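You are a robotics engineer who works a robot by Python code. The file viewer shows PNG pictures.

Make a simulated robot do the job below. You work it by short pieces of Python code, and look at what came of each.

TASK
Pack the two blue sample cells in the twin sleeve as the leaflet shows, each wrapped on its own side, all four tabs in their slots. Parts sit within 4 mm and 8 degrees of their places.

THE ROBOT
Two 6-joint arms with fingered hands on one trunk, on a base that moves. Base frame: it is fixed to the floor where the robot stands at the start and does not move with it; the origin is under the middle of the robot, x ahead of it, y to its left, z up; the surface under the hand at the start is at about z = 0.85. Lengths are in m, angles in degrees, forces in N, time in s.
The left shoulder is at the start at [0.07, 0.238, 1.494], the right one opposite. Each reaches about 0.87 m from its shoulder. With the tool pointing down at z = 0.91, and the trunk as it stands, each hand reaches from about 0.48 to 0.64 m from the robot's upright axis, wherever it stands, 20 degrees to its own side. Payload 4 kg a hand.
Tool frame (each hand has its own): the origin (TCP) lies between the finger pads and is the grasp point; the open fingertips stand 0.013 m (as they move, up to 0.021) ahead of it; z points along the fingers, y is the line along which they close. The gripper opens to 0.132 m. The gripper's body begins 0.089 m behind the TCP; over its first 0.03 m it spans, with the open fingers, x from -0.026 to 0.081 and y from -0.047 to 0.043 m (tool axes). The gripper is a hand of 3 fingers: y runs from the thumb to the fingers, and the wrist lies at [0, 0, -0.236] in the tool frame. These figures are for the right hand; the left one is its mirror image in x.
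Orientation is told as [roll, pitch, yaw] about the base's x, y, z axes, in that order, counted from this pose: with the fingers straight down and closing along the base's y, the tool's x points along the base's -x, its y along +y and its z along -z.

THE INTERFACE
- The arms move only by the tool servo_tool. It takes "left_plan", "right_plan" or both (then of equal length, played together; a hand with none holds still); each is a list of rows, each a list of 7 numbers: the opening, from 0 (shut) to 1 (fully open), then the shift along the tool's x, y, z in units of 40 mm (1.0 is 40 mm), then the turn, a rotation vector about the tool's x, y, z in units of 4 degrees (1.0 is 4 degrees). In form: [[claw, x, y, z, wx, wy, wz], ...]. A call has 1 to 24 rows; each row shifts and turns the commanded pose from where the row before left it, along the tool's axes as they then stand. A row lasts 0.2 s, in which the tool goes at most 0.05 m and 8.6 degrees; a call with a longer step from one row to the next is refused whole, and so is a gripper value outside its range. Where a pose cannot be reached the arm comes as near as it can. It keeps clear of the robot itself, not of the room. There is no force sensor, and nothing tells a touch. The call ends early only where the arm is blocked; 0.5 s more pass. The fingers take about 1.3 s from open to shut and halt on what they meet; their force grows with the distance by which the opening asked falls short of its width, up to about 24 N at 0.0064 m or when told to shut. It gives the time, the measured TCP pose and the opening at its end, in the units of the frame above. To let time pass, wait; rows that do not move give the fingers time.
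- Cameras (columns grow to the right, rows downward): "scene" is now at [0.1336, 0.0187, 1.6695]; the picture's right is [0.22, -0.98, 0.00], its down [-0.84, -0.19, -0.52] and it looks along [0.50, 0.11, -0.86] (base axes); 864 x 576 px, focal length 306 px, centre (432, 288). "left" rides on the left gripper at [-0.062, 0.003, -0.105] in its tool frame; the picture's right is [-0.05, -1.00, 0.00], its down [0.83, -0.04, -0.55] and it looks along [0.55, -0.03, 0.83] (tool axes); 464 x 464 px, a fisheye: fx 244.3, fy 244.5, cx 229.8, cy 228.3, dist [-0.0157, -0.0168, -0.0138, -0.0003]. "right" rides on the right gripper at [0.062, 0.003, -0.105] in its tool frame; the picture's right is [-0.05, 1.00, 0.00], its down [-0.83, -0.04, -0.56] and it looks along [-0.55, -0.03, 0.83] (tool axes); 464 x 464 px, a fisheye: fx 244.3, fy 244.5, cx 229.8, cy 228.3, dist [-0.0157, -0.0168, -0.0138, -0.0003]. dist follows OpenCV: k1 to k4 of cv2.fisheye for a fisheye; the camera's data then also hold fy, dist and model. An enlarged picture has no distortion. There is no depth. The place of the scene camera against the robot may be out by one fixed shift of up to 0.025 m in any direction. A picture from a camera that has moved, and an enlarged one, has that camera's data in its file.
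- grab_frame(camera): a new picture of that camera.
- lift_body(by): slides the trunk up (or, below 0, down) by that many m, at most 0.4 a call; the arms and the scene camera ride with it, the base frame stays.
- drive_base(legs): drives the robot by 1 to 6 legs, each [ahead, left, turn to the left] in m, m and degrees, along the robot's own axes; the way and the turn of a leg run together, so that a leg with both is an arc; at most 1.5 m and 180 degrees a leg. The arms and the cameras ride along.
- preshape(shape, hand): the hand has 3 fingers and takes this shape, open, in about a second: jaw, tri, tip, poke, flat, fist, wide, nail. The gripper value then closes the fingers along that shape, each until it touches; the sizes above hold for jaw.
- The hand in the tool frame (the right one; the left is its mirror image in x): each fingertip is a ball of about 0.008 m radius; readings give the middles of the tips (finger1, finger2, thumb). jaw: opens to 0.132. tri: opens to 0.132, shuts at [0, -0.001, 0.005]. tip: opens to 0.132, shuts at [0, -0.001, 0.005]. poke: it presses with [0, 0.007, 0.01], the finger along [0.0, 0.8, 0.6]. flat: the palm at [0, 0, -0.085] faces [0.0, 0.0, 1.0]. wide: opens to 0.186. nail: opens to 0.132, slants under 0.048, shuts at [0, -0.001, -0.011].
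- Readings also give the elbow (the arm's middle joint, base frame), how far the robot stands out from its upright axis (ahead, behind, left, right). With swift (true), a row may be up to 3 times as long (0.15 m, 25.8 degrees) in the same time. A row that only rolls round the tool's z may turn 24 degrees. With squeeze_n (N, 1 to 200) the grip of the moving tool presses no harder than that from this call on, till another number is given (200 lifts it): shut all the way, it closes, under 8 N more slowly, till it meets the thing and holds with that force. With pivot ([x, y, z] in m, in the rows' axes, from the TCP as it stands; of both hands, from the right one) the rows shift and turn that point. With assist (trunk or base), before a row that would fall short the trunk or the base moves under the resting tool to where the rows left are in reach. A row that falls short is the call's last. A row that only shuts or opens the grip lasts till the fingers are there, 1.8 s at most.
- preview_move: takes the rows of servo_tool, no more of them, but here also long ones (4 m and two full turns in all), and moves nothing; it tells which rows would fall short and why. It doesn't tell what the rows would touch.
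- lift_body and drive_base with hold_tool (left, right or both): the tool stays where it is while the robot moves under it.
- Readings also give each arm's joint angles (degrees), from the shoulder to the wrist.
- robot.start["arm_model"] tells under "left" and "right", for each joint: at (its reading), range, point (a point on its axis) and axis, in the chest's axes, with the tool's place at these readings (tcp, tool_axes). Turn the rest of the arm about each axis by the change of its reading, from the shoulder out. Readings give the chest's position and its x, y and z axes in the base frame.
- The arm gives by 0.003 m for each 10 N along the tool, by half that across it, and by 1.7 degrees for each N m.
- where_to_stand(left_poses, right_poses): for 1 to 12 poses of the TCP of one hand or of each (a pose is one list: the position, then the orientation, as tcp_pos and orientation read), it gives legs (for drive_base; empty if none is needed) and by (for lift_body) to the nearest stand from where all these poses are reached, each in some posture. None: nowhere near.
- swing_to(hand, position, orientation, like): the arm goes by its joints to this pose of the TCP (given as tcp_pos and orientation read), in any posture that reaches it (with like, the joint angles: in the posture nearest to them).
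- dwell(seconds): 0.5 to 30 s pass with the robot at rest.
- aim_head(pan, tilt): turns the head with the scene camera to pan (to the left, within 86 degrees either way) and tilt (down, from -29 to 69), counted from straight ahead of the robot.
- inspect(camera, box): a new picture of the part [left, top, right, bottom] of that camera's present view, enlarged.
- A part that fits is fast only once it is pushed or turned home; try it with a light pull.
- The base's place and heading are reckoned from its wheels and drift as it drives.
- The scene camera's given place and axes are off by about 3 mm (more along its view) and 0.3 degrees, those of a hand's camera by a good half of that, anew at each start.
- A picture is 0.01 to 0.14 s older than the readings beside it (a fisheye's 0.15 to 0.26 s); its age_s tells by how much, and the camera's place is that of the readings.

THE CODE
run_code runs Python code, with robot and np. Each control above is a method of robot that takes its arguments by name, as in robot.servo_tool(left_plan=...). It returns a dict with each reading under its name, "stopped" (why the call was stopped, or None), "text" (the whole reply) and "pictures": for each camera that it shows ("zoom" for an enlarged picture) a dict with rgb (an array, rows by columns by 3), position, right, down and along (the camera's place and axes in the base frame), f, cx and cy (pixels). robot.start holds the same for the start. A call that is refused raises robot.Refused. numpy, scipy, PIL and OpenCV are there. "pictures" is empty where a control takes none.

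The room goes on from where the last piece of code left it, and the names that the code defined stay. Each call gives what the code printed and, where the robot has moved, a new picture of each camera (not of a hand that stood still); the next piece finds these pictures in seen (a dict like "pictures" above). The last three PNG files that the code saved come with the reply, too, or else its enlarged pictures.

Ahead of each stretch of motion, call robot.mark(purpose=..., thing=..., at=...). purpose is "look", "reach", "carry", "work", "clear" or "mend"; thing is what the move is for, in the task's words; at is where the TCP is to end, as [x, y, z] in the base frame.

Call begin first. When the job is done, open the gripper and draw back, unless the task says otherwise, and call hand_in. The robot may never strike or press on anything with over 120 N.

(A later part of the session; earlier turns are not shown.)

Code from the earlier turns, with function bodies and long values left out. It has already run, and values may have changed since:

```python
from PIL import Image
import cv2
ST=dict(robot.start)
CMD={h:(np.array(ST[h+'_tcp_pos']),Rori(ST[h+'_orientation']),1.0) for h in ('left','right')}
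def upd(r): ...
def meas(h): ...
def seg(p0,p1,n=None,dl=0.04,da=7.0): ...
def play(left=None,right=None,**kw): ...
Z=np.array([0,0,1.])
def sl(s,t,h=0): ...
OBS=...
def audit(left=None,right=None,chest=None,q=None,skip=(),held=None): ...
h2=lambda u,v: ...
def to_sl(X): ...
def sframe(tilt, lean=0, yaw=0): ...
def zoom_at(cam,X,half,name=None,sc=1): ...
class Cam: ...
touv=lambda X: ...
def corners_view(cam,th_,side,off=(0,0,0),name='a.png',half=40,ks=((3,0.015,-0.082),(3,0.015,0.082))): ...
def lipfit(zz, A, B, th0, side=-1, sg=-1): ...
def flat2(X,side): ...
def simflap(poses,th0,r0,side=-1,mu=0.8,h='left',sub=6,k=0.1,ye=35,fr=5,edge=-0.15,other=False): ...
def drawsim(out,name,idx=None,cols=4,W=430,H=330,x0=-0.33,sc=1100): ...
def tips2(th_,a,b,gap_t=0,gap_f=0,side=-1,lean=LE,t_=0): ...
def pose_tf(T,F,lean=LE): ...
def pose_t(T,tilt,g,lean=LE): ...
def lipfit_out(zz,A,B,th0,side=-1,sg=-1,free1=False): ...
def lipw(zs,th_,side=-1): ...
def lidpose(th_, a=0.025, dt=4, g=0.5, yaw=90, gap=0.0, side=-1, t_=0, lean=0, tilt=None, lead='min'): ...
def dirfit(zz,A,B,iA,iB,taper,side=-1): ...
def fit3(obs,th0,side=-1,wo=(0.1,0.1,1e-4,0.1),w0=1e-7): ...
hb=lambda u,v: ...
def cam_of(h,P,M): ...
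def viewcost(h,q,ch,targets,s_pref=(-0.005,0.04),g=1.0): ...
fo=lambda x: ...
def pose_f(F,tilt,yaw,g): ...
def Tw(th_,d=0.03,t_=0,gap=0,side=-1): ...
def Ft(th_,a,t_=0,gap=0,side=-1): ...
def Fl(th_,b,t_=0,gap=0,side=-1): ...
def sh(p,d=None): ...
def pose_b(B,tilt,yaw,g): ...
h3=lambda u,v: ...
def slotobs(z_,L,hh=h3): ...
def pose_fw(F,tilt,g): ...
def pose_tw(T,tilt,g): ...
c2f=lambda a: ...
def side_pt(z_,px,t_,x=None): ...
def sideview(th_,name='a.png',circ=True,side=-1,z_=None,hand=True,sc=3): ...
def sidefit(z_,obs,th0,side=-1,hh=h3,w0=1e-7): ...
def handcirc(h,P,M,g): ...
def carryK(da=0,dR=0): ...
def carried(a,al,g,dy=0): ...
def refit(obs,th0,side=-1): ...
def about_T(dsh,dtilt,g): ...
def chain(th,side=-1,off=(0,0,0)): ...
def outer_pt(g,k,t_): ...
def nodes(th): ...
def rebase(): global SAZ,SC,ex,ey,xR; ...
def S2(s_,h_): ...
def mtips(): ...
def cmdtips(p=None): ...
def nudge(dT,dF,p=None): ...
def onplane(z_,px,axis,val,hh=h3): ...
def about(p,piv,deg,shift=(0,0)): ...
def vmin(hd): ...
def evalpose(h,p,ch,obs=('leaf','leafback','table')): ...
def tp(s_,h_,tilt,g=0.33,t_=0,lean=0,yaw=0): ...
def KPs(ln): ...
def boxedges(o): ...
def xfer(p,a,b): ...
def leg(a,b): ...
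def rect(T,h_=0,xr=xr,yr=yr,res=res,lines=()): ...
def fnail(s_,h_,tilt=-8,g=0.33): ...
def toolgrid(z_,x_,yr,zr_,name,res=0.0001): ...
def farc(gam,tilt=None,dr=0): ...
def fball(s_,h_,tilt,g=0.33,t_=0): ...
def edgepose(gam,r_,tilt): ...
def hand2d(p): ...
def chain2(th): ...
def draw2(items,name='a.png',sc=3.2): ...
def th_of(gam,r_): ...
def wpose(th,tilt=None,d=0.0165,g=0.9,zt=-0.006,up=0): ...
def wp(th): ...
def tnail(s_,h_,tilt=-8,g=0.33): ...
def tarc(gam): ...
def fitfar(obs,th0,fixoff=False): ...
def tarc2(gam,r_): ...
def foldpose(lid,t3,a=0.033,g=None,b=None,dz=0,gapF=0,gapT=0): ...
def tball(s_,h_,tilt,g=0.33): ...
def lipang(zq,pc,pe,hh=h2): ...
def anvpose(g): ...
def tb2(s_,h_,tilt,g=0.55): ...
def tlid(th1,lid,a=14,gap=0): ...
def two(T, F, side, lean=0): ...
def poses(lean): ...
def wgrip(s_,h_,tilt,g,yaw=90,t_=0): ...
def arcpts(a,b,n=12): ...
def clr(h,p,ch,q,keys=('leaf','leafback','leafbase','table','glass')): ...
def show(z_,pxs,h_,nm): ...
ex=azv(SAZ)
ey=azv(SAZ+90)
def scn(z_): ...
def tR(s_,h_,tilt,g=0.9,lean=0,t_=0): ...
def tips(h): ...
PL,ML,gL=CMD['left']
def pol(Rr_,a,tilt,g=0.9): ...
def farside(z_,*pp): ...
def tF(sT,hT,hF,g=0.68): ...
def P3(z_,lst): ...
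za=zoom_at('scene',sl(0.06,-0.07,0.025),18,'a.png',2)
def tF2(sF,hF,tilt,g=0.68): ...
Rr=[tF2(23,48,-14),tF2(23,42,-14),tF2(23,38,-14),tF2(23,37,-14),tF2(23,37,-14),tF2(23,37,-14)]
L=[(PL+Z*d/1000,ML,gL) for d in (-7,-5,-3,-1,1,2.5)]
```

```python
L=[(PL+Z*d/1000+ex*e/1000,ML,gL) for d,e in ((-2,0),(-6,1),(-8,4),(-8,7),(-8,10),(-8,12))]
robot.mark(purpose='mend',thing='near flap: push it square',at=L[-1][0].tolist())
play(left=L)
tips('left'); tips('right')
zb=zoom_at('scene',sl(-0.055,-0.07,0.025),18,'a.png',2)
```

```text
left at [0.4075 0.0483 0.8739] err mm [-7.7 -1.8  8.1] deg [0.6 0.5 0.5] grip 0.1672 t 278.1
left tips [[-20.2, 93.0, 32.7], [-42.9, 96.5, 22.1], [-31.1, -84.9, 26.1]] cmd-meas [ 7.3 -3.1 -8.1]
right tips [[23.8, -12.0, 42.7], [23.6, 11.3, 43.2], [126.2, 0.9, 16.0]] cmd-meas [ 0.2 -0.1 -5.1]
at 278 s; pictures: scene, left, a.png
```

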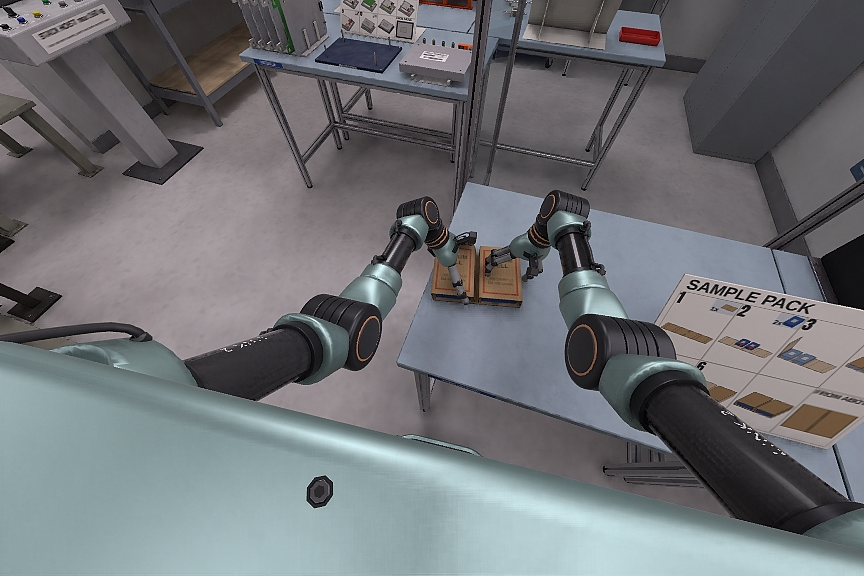

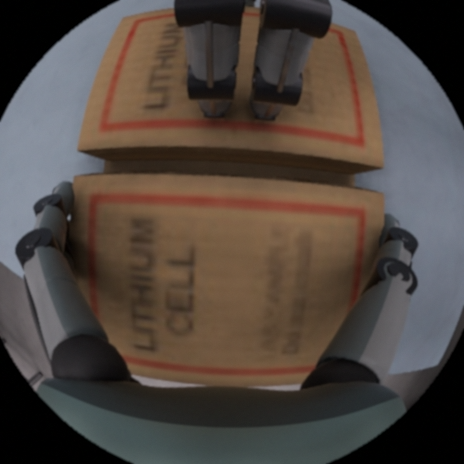

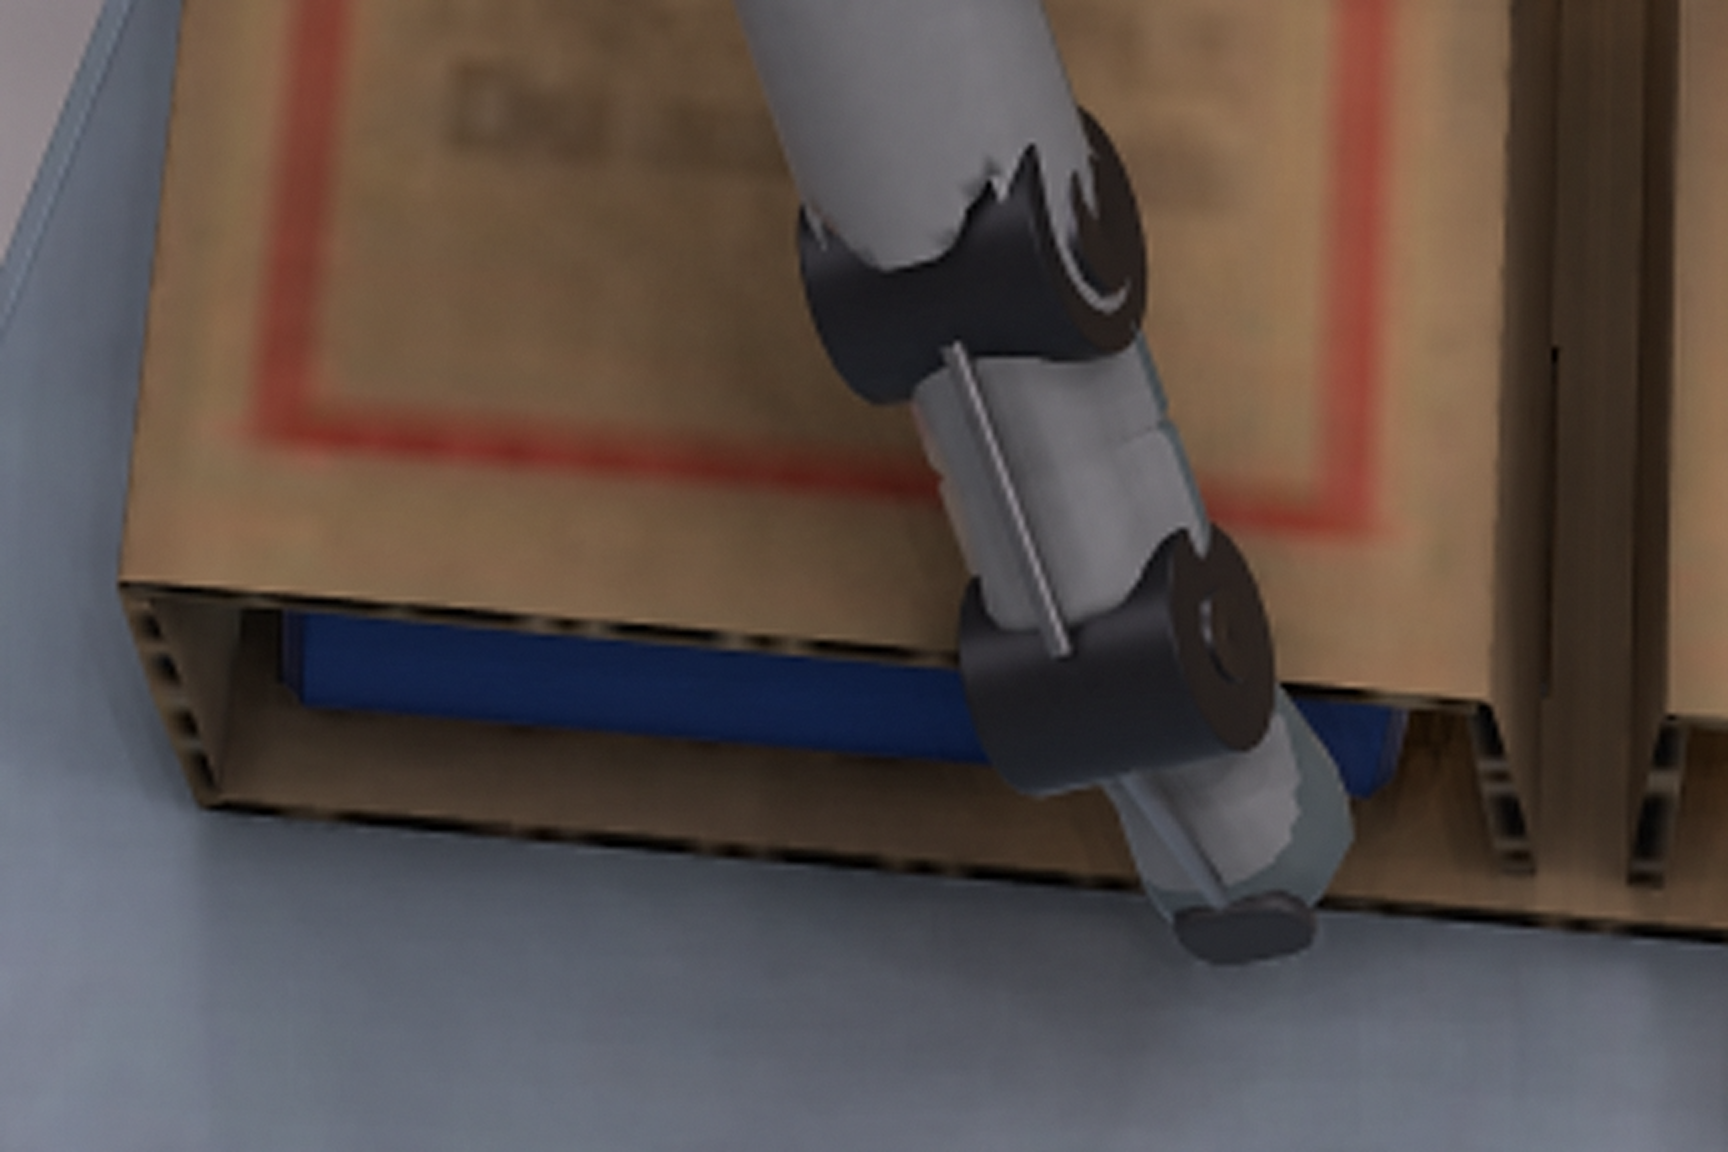

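```python
import inspect as _i
p=robot.grab_frame(camera='scene')['pictures']['scene']
Image.fromarray(cv2.resize(p['rgb'],None,fx=1.5,fy=1.5,interpolation=cv2.INTER_CUBIC)).save('a.png')
z=zoom_at('scene',sl(0,-0.03,0.02),60,'b.png',2)
tips('left');tips('right')
print(ST['text'])
```

```text
left tips [[-20.2, 93.0, 32.7], [-42.9, 96.5, 22.1], [-31.1, -84.9, 26.1]] cmd-meas [ 7.3 -3.1 -8.1]
right tips [[23.8, -12.0, 42.7], [23.6, 11.3, 43.2], [126.2, 0.9, 16.0]] cmd-meas [ 0.2 -0.1 -5.1]
clock: 278.1
left_tcp_pos: [0.4075, 0.0483, 0.8739]
left_orientation: [0.9, -32.0, 36.4]
left_grip_width: 0.1672
left_shape: wide
left_fingertips: [[-0.0127, 0.0882, -0.0039], [0.0122, 0.0918, -0.0068], [0.0001, -0.0896, -0.0069]]
left_joint angles: [32.6, -9.7, 0.0, 50.0, 23.7, -76.1, 7.7]
left_elbow: [0.4283, -0.3162, 1.1426]
right_tcp_pos: [0.4936, 0.1059, 0.8865]
right_orientation: [14.9, -0.2, 126.5]
right_grip_width: 0.0891
right_shape: nail
right_fingertips: [[0.012, 0.0521, 0.0049], [-0.0113, 0.0523, 0.0046], [-0.0006, -0.0538, 0.0044]]
right_joint angles: [40.9, -9.7, 0.0, 43.4, 7.8, -84.9, -91.7]
right_elbow: [0.7306, -0.105, 1.1722]
left joints allow a turn about the tool's z of: [180.0, -160.0]
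trunk travel left (down, up): [-0.836, 0.104]
robot x, y, heading: [0.7168, -0.4591, 119.2]
stands out: [0.691, 0.269, 0.303, 0.299]
chest position: [0.7146, -0.4574, 1.3911]
chest axes: [[-0.4879, 0.8729, 0.0005], [-0.8729, -0.4879, -0.0018], [-0.0013, -0.0013, 1.0]]
head pan, tilt: [12.6, 58.7]
at 278 s; pictures: a.png, b.png
```

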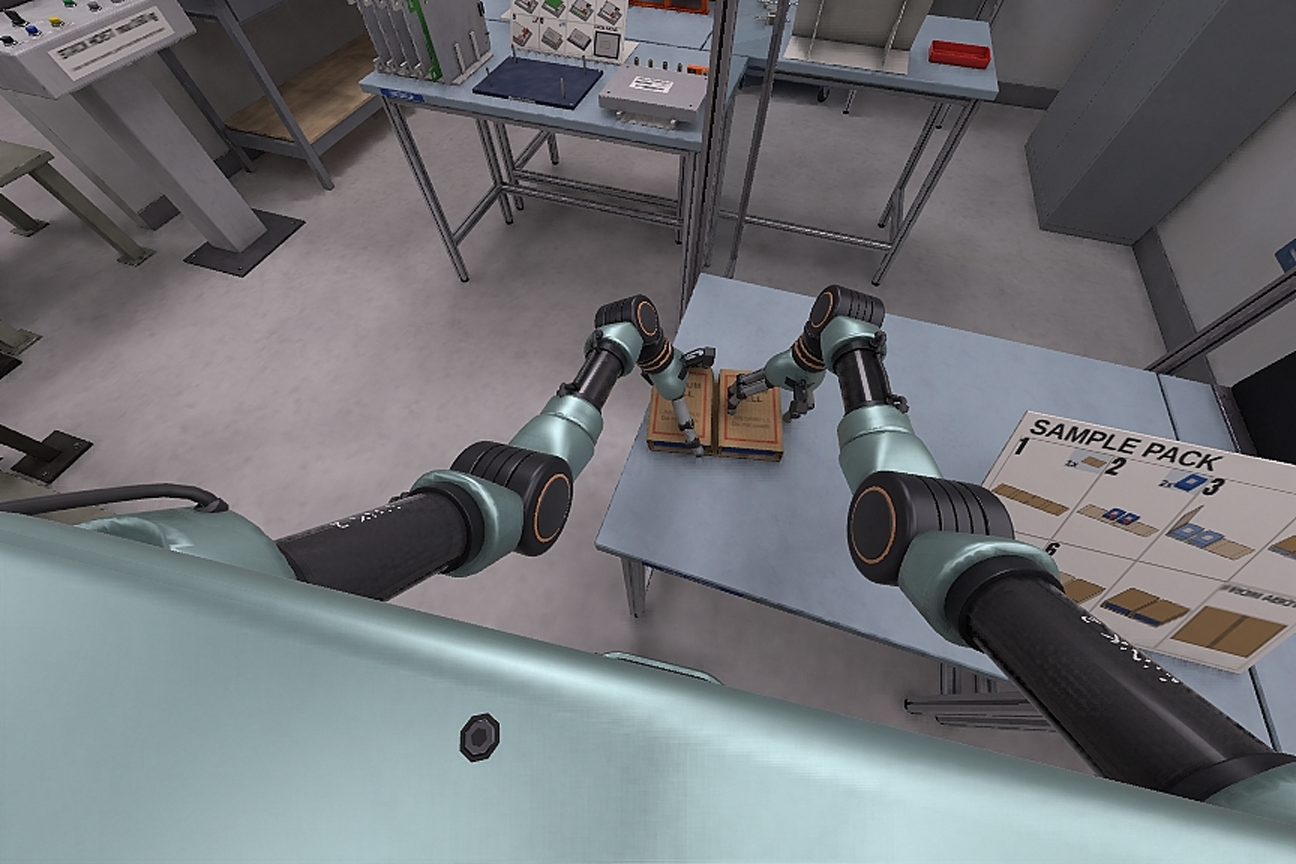

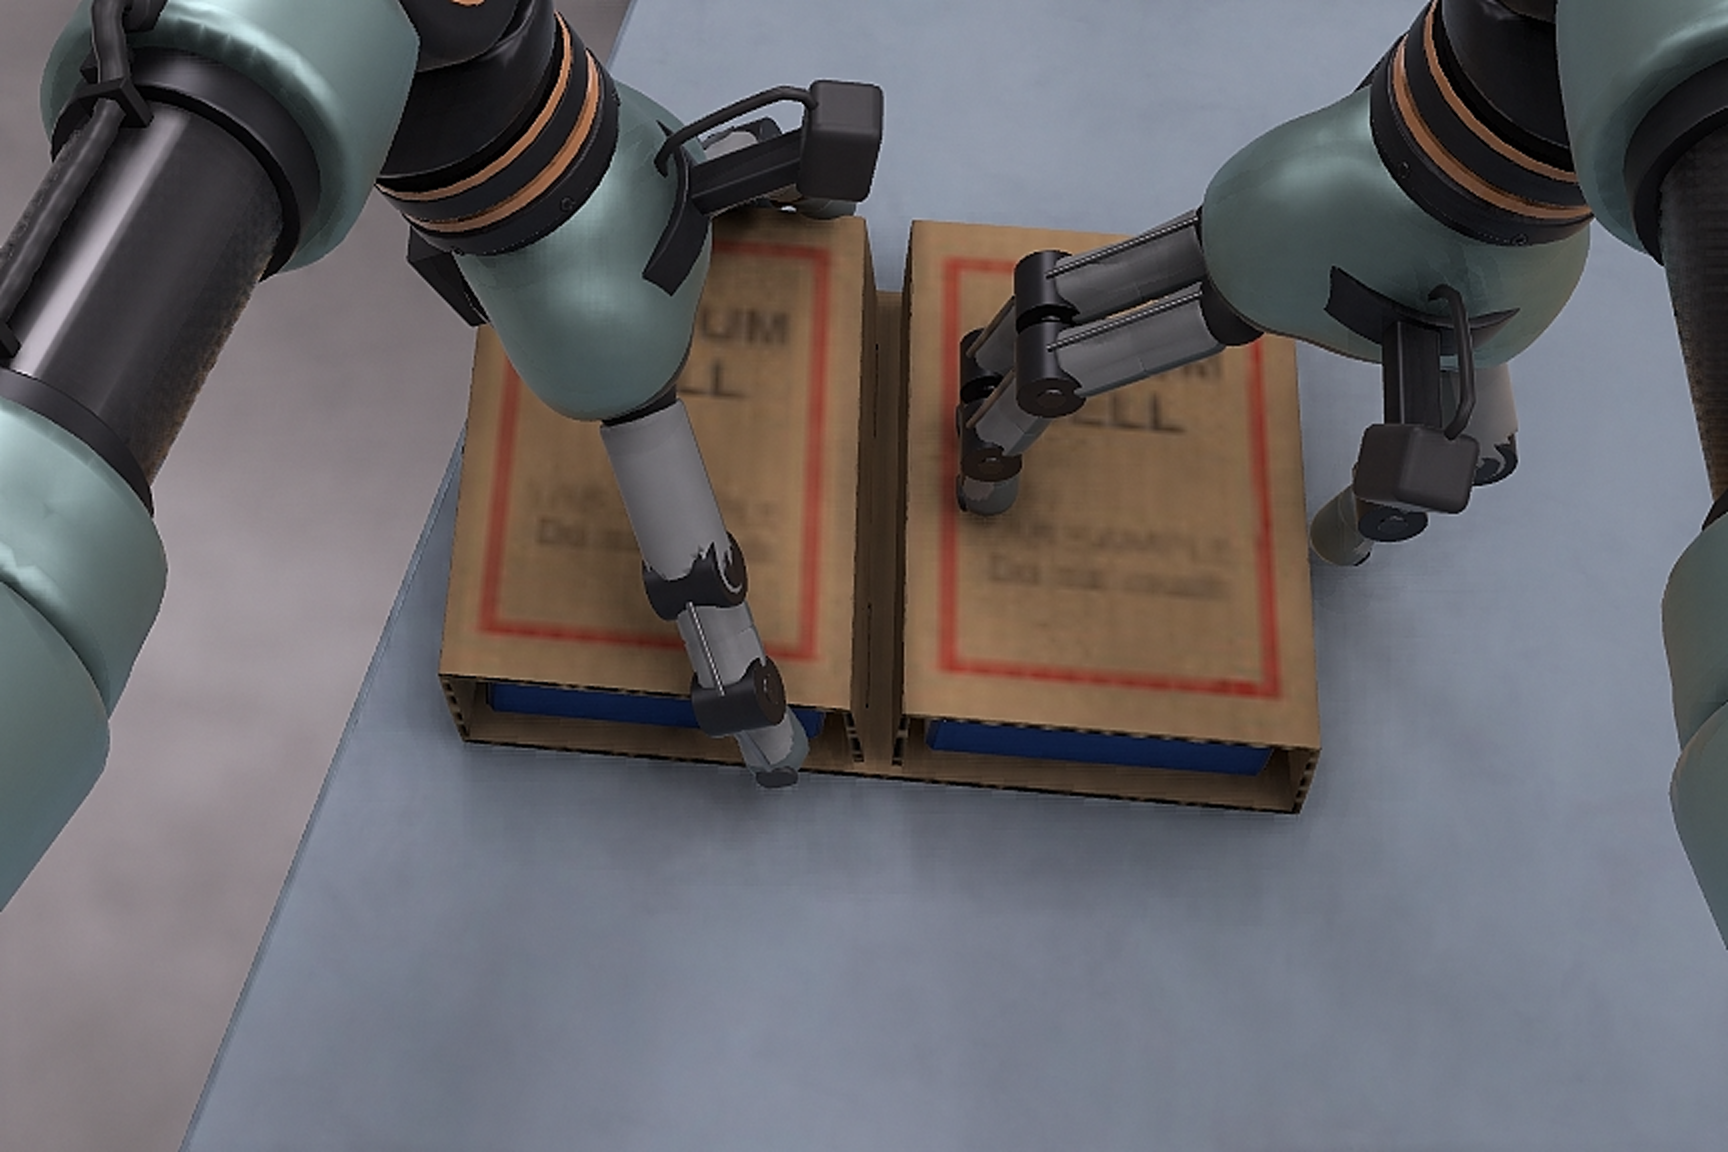

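```python
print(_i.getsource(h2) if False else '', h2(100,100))
zref=z
print('corners',P3(z,[((465,742),-0.082),((1298,812),-0.082),((439,673),-0.082),((1321,748),-0.082),((853,709),-0.082),((902,713),-0.082)]))
z=zoom_at('scene',sl(-0.06,-0.082,0.02),24,'c.png',2)
print(CMD['left'][2],CMD['right'][2], ST['left_shape'])
print(OBS.keys())
print(sframe(32,0,90).T@np.array([ex,ey,Z]).T)
```

```text
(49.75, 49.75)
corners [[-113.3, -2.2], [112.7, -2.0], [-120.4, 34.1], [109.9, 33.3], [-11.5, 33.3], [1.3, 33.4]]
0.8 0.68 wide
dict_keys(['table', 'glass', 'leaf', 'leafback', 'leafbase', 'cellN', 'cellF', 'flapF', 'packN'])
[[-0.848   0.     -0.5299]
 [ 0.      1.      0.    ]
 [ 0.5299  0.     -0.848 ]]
at 278 s; pictures: c.png
```

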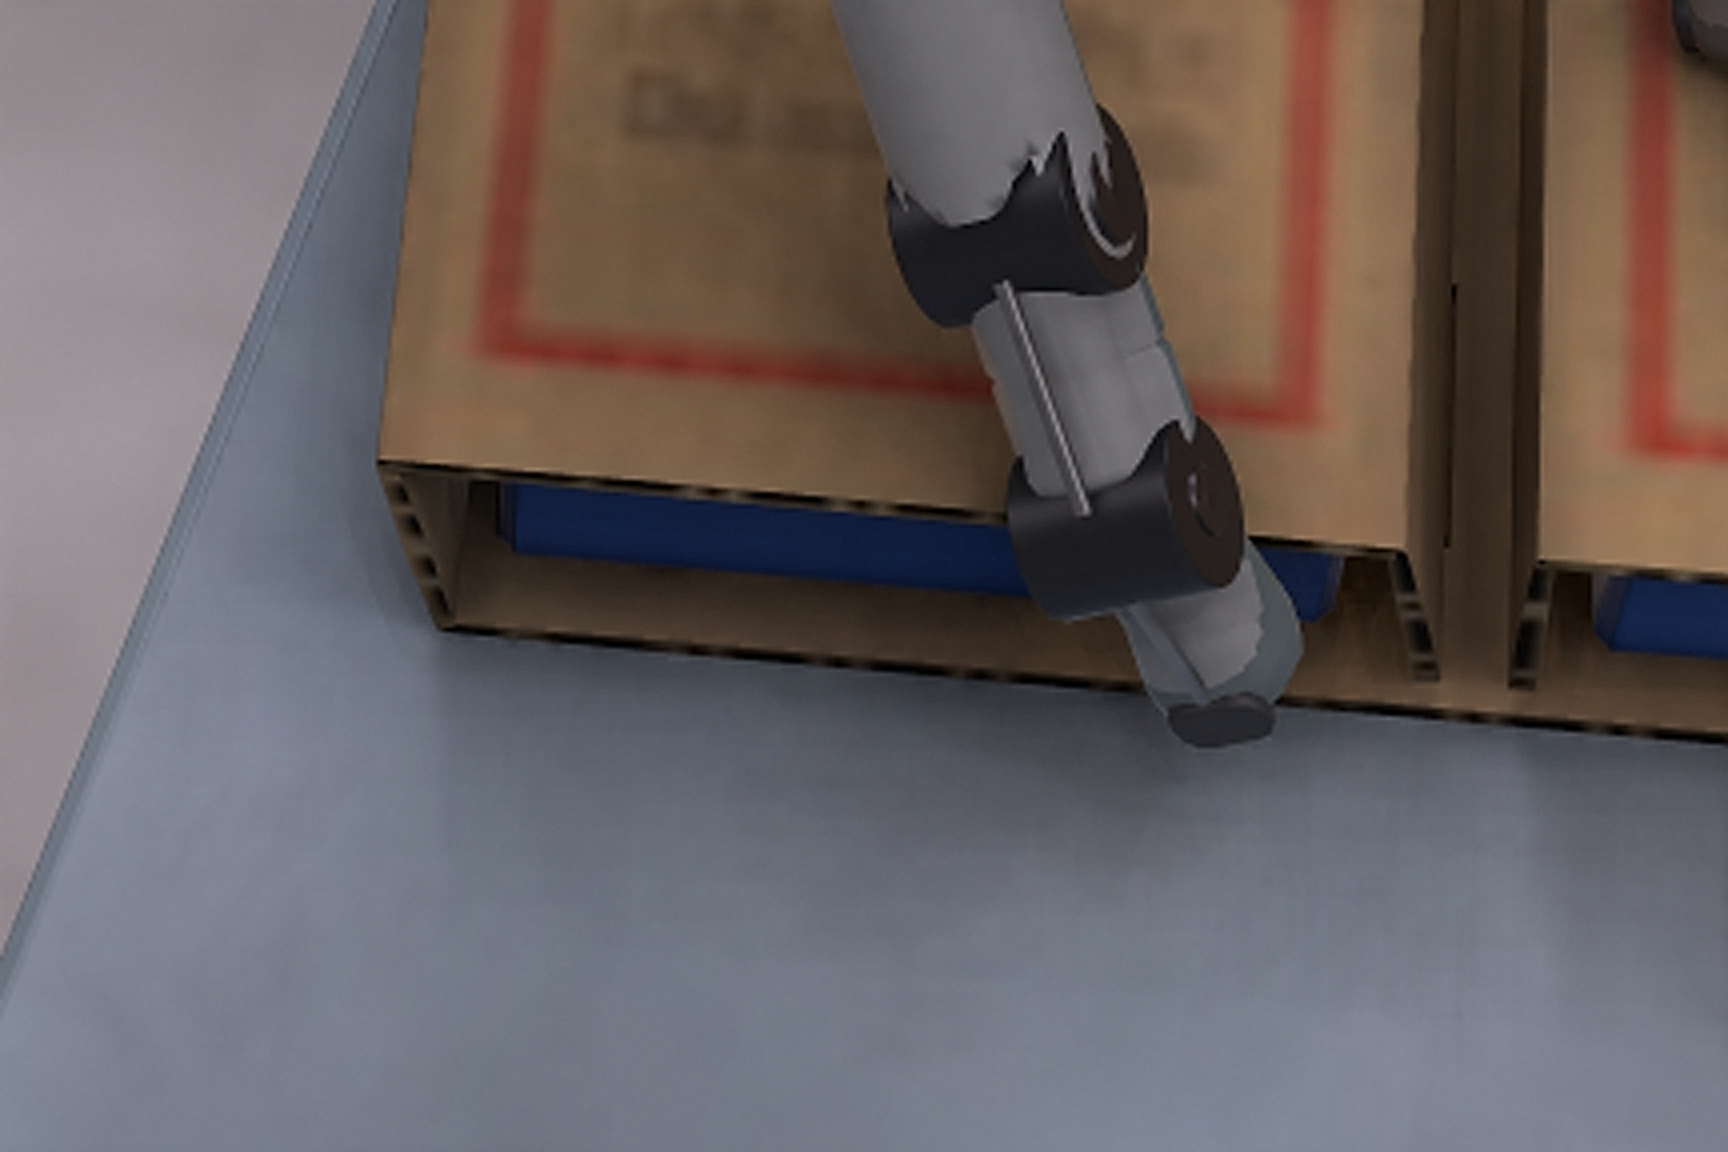

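```python
OBS.pop('flapF',None)
def upf(s_,h_,tilt=35,g=0.0,t_=0):
    # left hand, yaw 90: upper finger ball at (s,t,h)
    M=sframe(tilt,0,90); return (sl(s_/1000,t_/1000,h_/1000)-M@np.array([-0.012,0.008,0.005]),M,g)
P0,M0=meas('left')
a1=(P0+Z*0.002,CMD['left'][1],0.95)
a2=(P0+Z*0.040-ex*0.02,sframe(33,0,90),0.95)
pA=upf(-150,62,35,0.35); pB=upf(-150,32,35,0.0); pC=upf(-133,26,35,0)
Lp=seg(CMD['left'],a1,n=2)+seg(a1,a2,n=2)+seg(a2,pA,n=4)+seg(pA,pB,n=3)+seg(pB,pC,n=2)
audit(left=Lp)
print([to_sl(p[0]).round().tolist() for p in Lp])
```

```text
left 13 rows; unreachable 0 margin 12.2 maxstep 6.0 end q [ 26.   4.   0.  60.  39. -84.   2.]
  clear {'table': 0.003, 'glass': 0.308, 'leaf': 0.359, 'leafback': 0.398, 'leafbase': 0.351, 'cellN': -0.015, 'cellF': 0.018, 'packN': -0.024}
  arm-arm 0.046 at row 0
[[-24.0, 3.0, 18.0], [-28.0, 5.0, 24.0], [-38.0, 5.0, 43.0], [-48.0, 5.0, 62.0], [-77.0, 2.0, 61.0], [-105.0, -2.0, 60.0], [-134.0, -5.0, 60.0], [-163.0, -8.0, 59.0], [-163.0, -8.0, 49.0], [-163.0, -8.0, 39.0], [-163.0, -8.0, 29.0], [-154.0, -8.0, 26.0], [-146.0, -8.0, 23.0]]
at 278 s; pictures: none, as the robot has not moved
```

```python
robot.mark(purpose='mend',thing='near wall of the twin sleeve',at=[float(x) for x in pC[0]])
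Rp=[CMD['right']]*10+seg(CMD['right'],tF2(22.5,35.5,-17),n=3)
play(left=Lp,right=Rp)
tips('left');tips('right')
z=zoom_at('scene',sl(0,-0.03,0.02),60,'b.png',2)
```

```text
left at [ 0.3221 -0.0315  0.8764] err mm [1.6 0.3 0.8] deg [-0.1  0.1 -0.1] grip 0.0445 t 281.9
right at [0.4937 0.1057 0.8819] err mm [0.7 0.4 4.7] deg [-0.7  0.7  0.2] grip 0.0901 t 281.9
left tips [[-132.1, 18.1, 27.2], [-150.7, 16.1, 12.6], [-142.0, -44.4, 20.8]] cmd-meas [-1.5  0.8 -0.8]
right tips [[23.1, -11.8, 41.7], [23.2, 11.5, 40.7], [125.1, 0.7, 8.7]] cmd-meas [-0.8  0.1 -4.7]
at 283 s; pictures: scene, right, left, b.png
```

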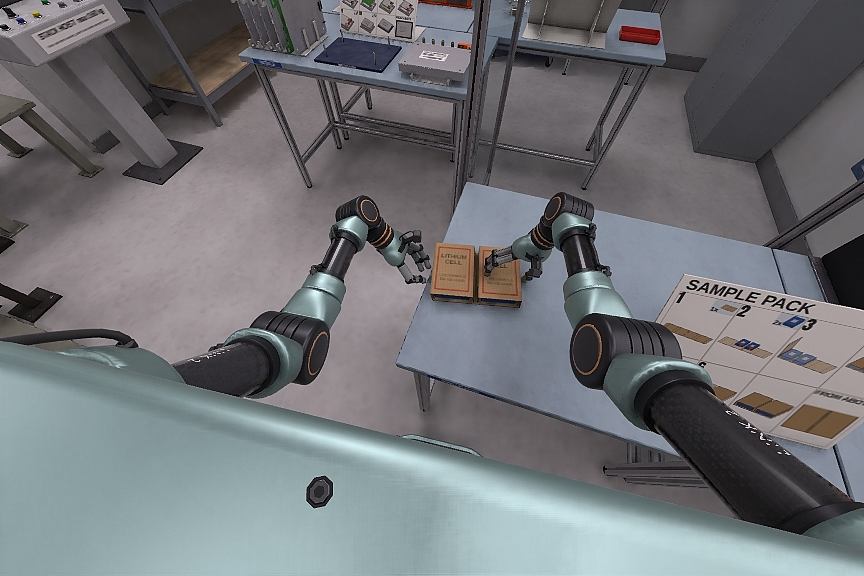

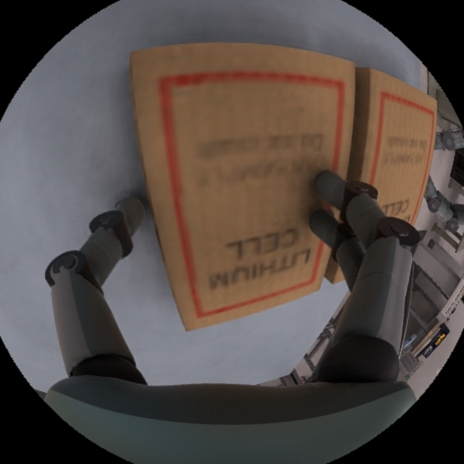

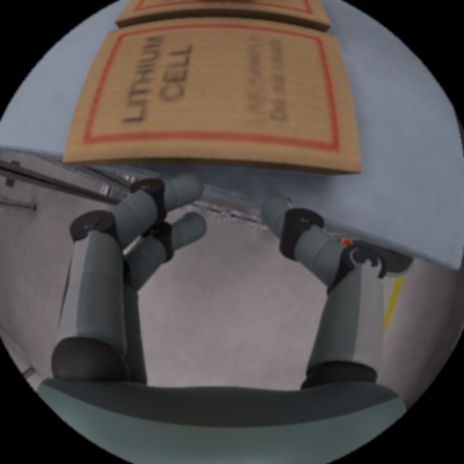

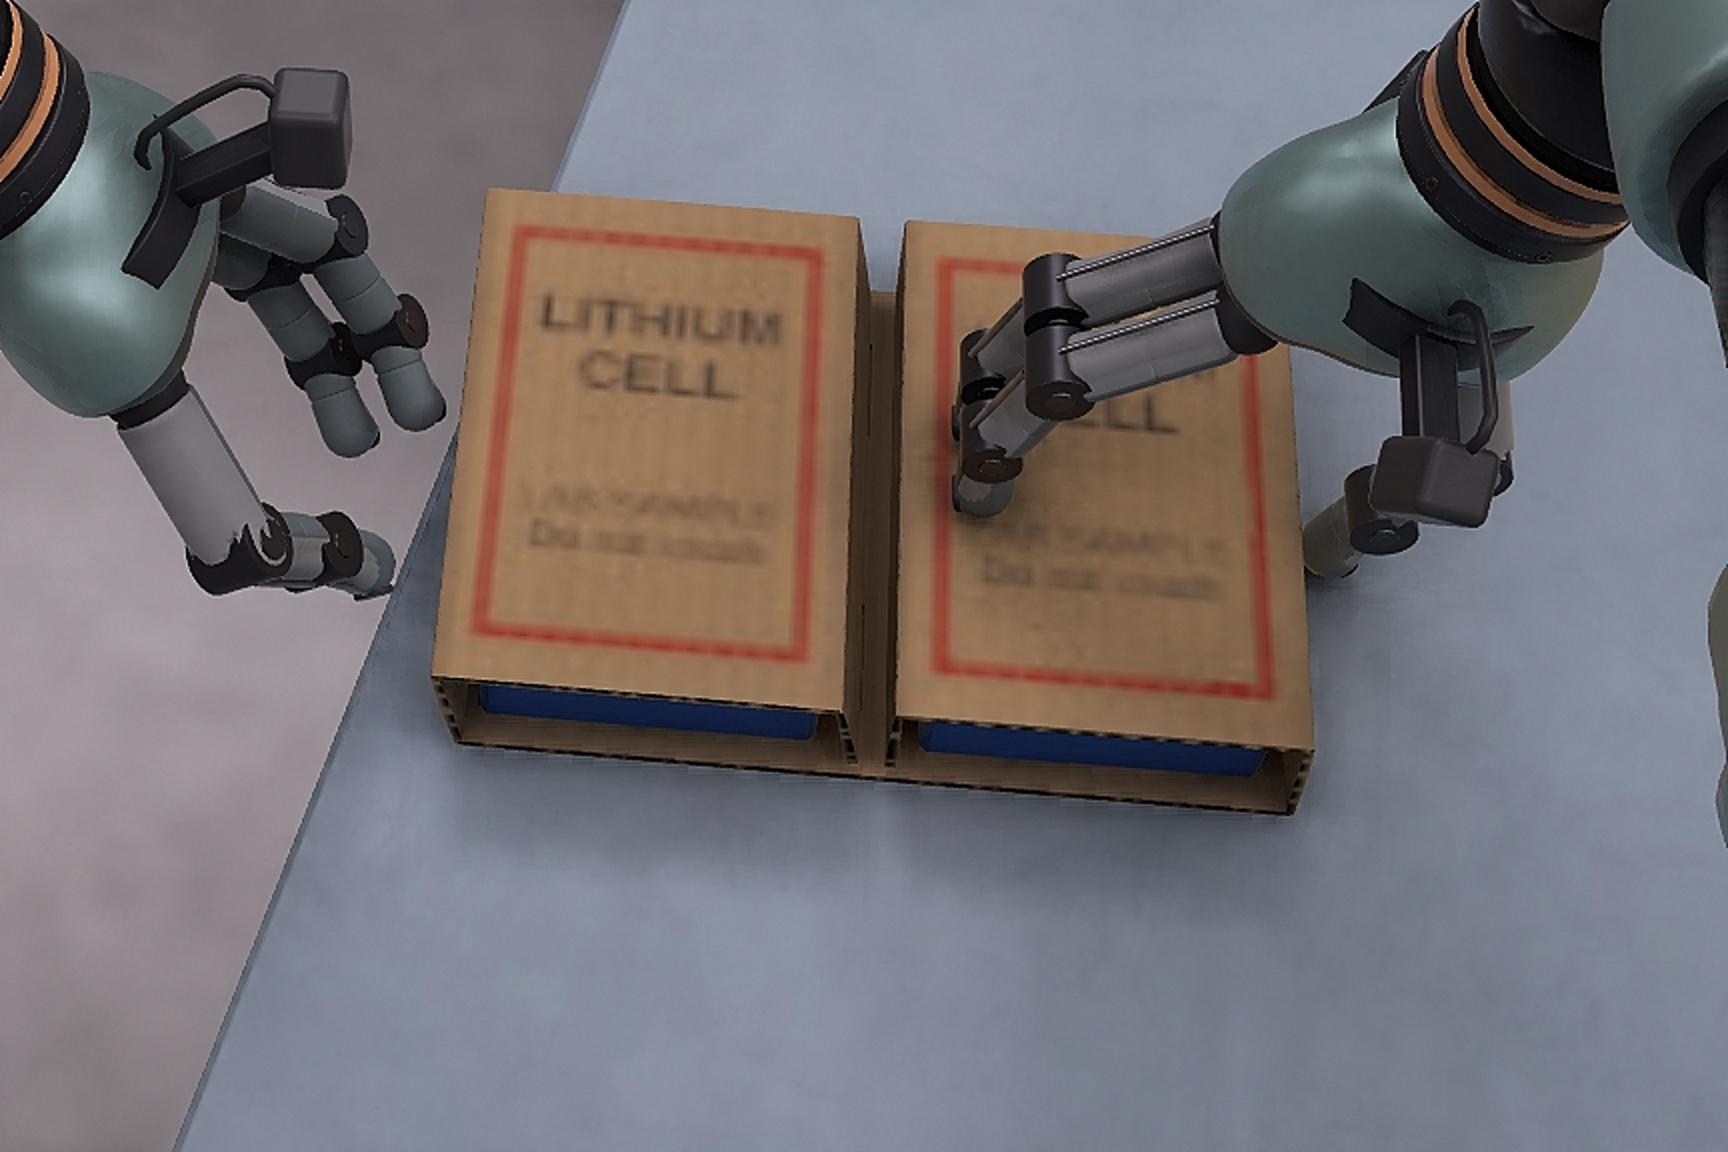

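```python
r=robot.grab_frame(camera='scene'); print([k for k in r.keys()]); 
upd(r); tips('left'); print(ST['left_grip_width'])
z=zoom_at('scene',sl(0,-0.03,0.02),60,'b.png',2)
print('corners',P3(z,[((455,742),-0.082),((1294,814),-0.082),((430,674),-0.082),((1314,750),-0.082),((845,710),-0.082),((895,715),-0.082)]))
```

```text
['stopped', 'text', 'taken', 'pictures']
left tips [[-132.1, 18.1, 27.2], [-150.7, 16.1, 12.6], [-142.0, -44.4, 20.8]] cmd-meas [-1.5  0.8 -0.8]
0.0445
corners [[-114.1, -1.2], [113.2, -2.4], [-120.7, 34.6], [109.7, 32.9], [-11.8, 33.7], [1.3, 33.2]]
at 283 s; pictures: b.png
```

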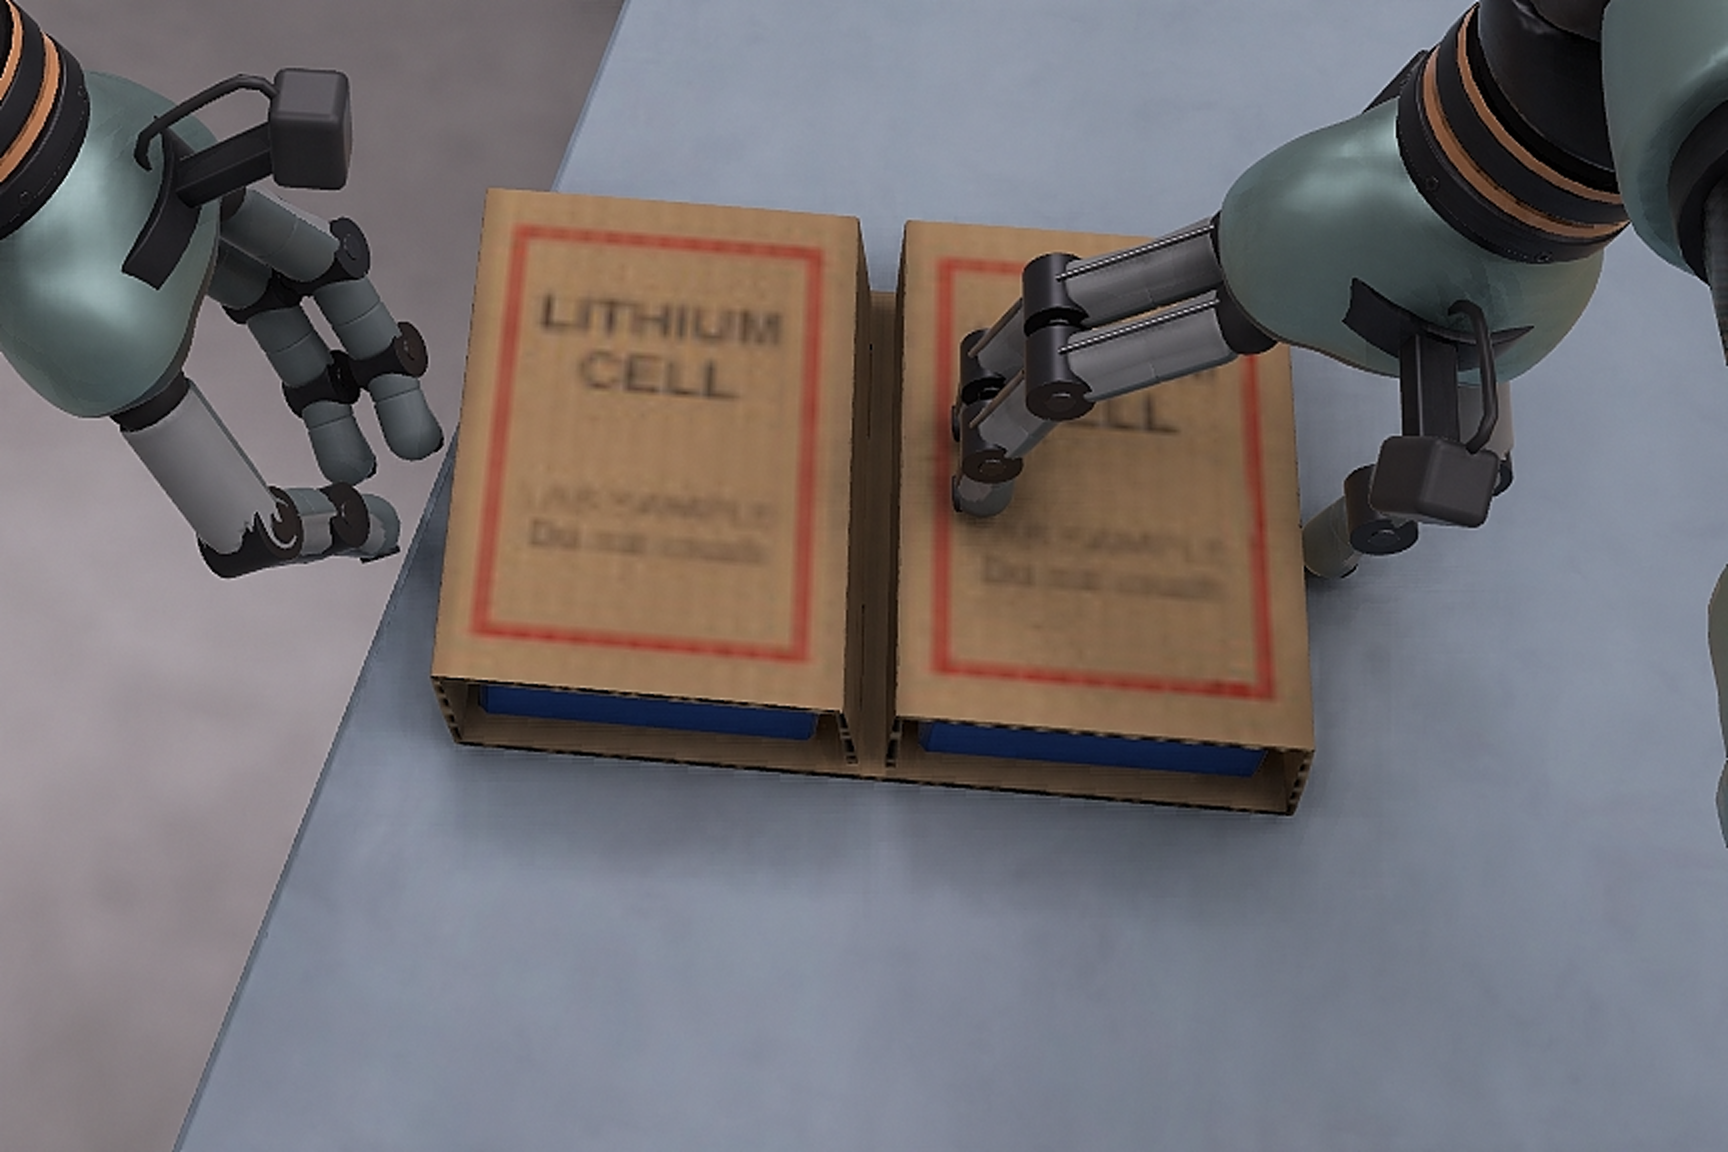

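```python
pD=upf(-118.5,25.5,35,0)
robot.mark(purpose='mend',thing='near wall of the twin sleeve',at=[float(x) for x in pD[0]])
play(left=seg(CMD['left'],upf(-128,26,35,0),n=2)+seg(upf(-128,26,35,0),pD,n=4)+[pD],squeeze_n=200)
tips('left');tips('right')
z=zoom_at('scene',sl(0,-0.03,0.02),60,'b.png',2)
```

```text
left at [ 0.3259 -0.0282  0.875 ] err mm [-6.2 -5.  -0.1] deg [-0.3  0.3 -0. ] grip 0.0001 t 285.0
left tips [[-127.9, -8.4, 26.7], [-146.3, -6.7, 12.6], [-137.9, -10.5, 21.5]] cmd-meas [8.  0.4 0.1]
right tips [[22.6, -10.9, 42.3], [22.5, 13.2, 42.4], [123.7, 1.9, 10.4]] cmd-meas [ 0.7 -1.  -6.4]
at 285 s; pictures: scene, left, b.png
```

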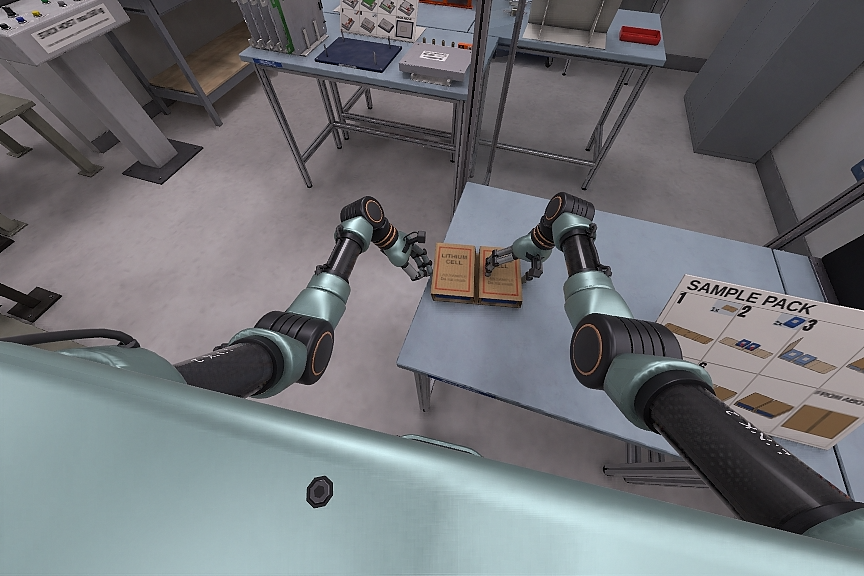

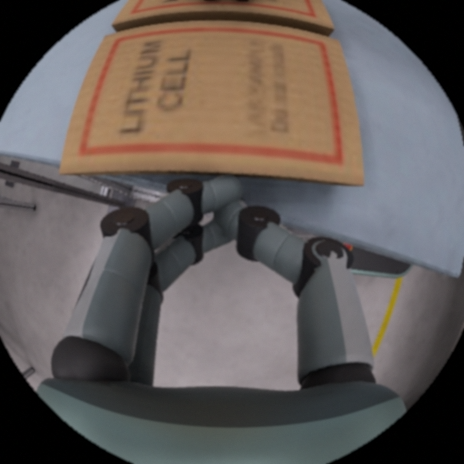

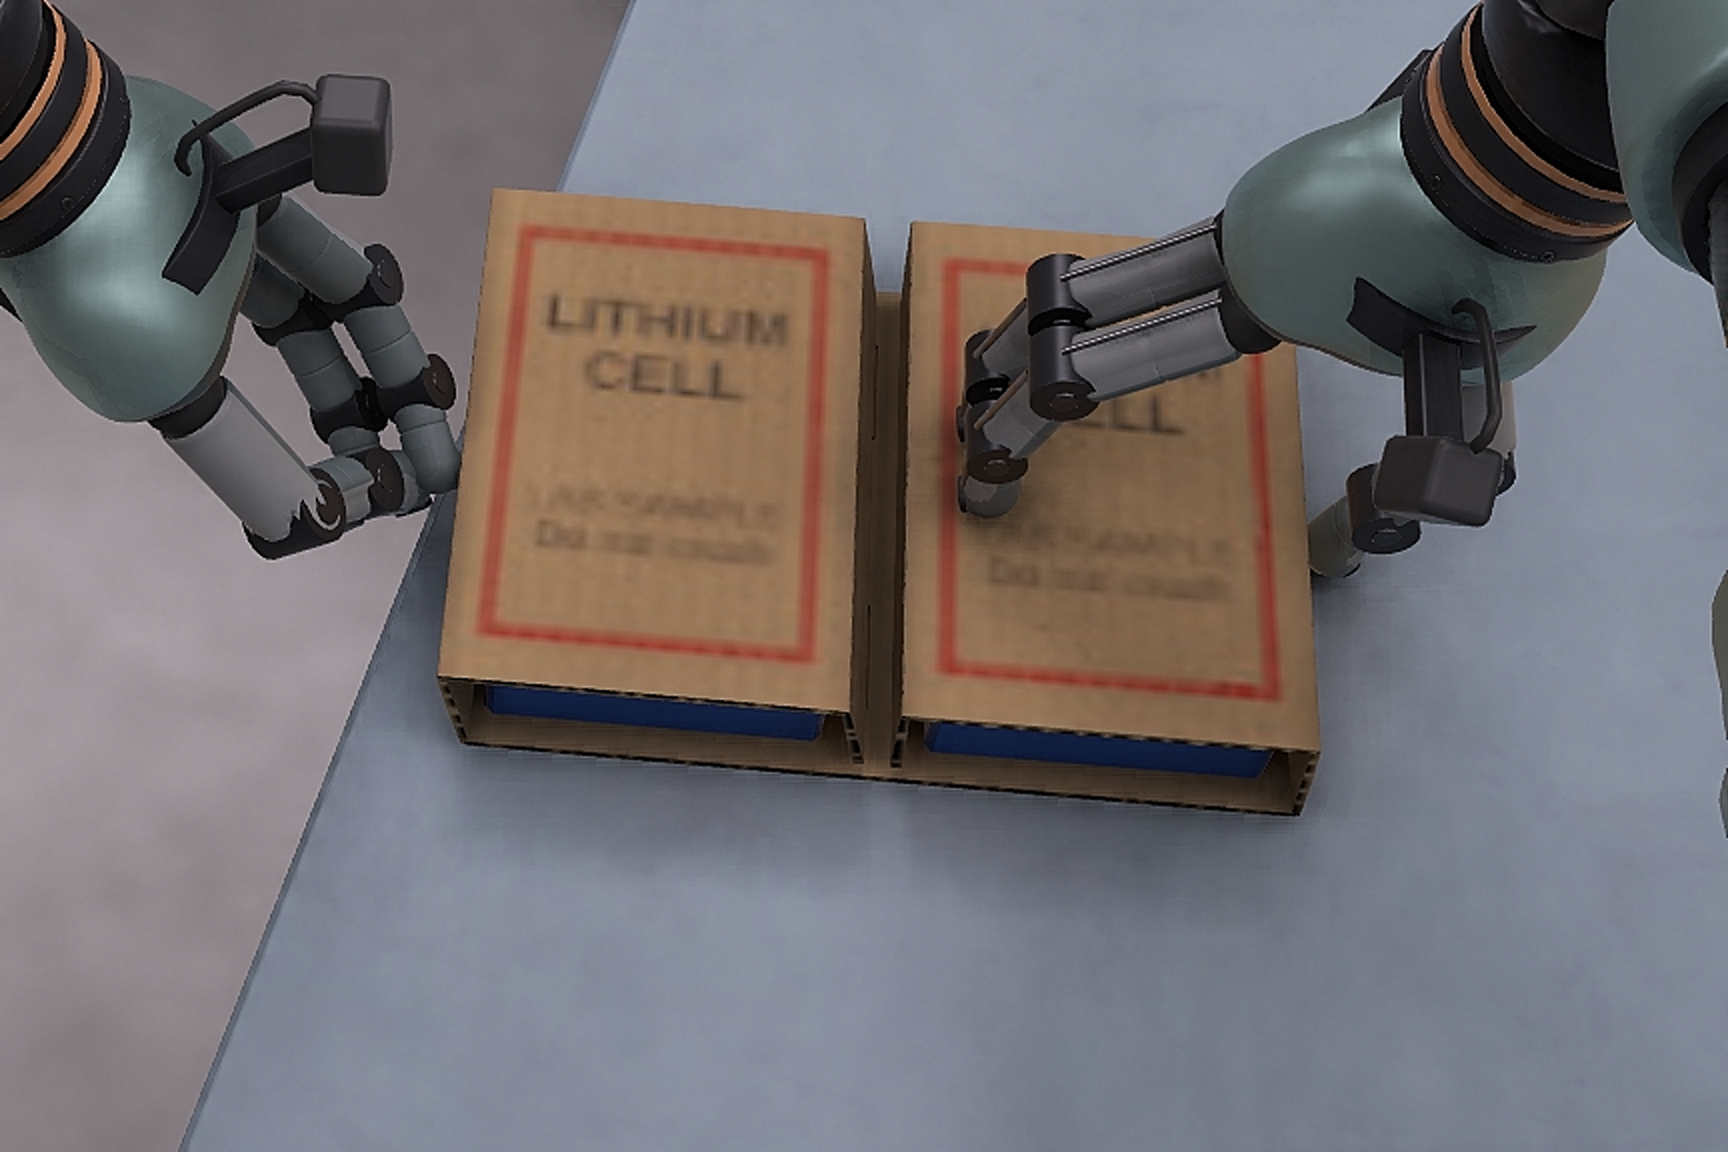

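```python
pD=upf(-114,25.5,35,0)
robot.mark(purpose='mend',thing='near wall of the twin sleeve',at=[float(x) for x in pD[0]])
play(left=seg(CMD['left'],pD,n=3)+[pD])
tips('left');tips('right')
z=zoom_at('scene',sl(0,-0.03,0.02),60,'b.png',2)
```

```text
left at [ 0.3304 -0.0247  0.8749] err mm [-5.4 -4.2 -0.2] deg [-0.4  0.4 -0.1] grip 0.0001 t 286.1
left tips [[-122.4, -8.9, 27.7], [-140.6, -6.5, 12.5], [-132.2, -10.3, 21.4]] cmd-meas [6.8 0.2 0.2]
right tips [[26.7, -10.3, 42.1], [25.2, 13.9, 42.6], [126.3, 2.3, 10.8]] cmd-meas [-2.  -1.5 -6.7]
at 286 s; pictures: scene, left, b.png
```

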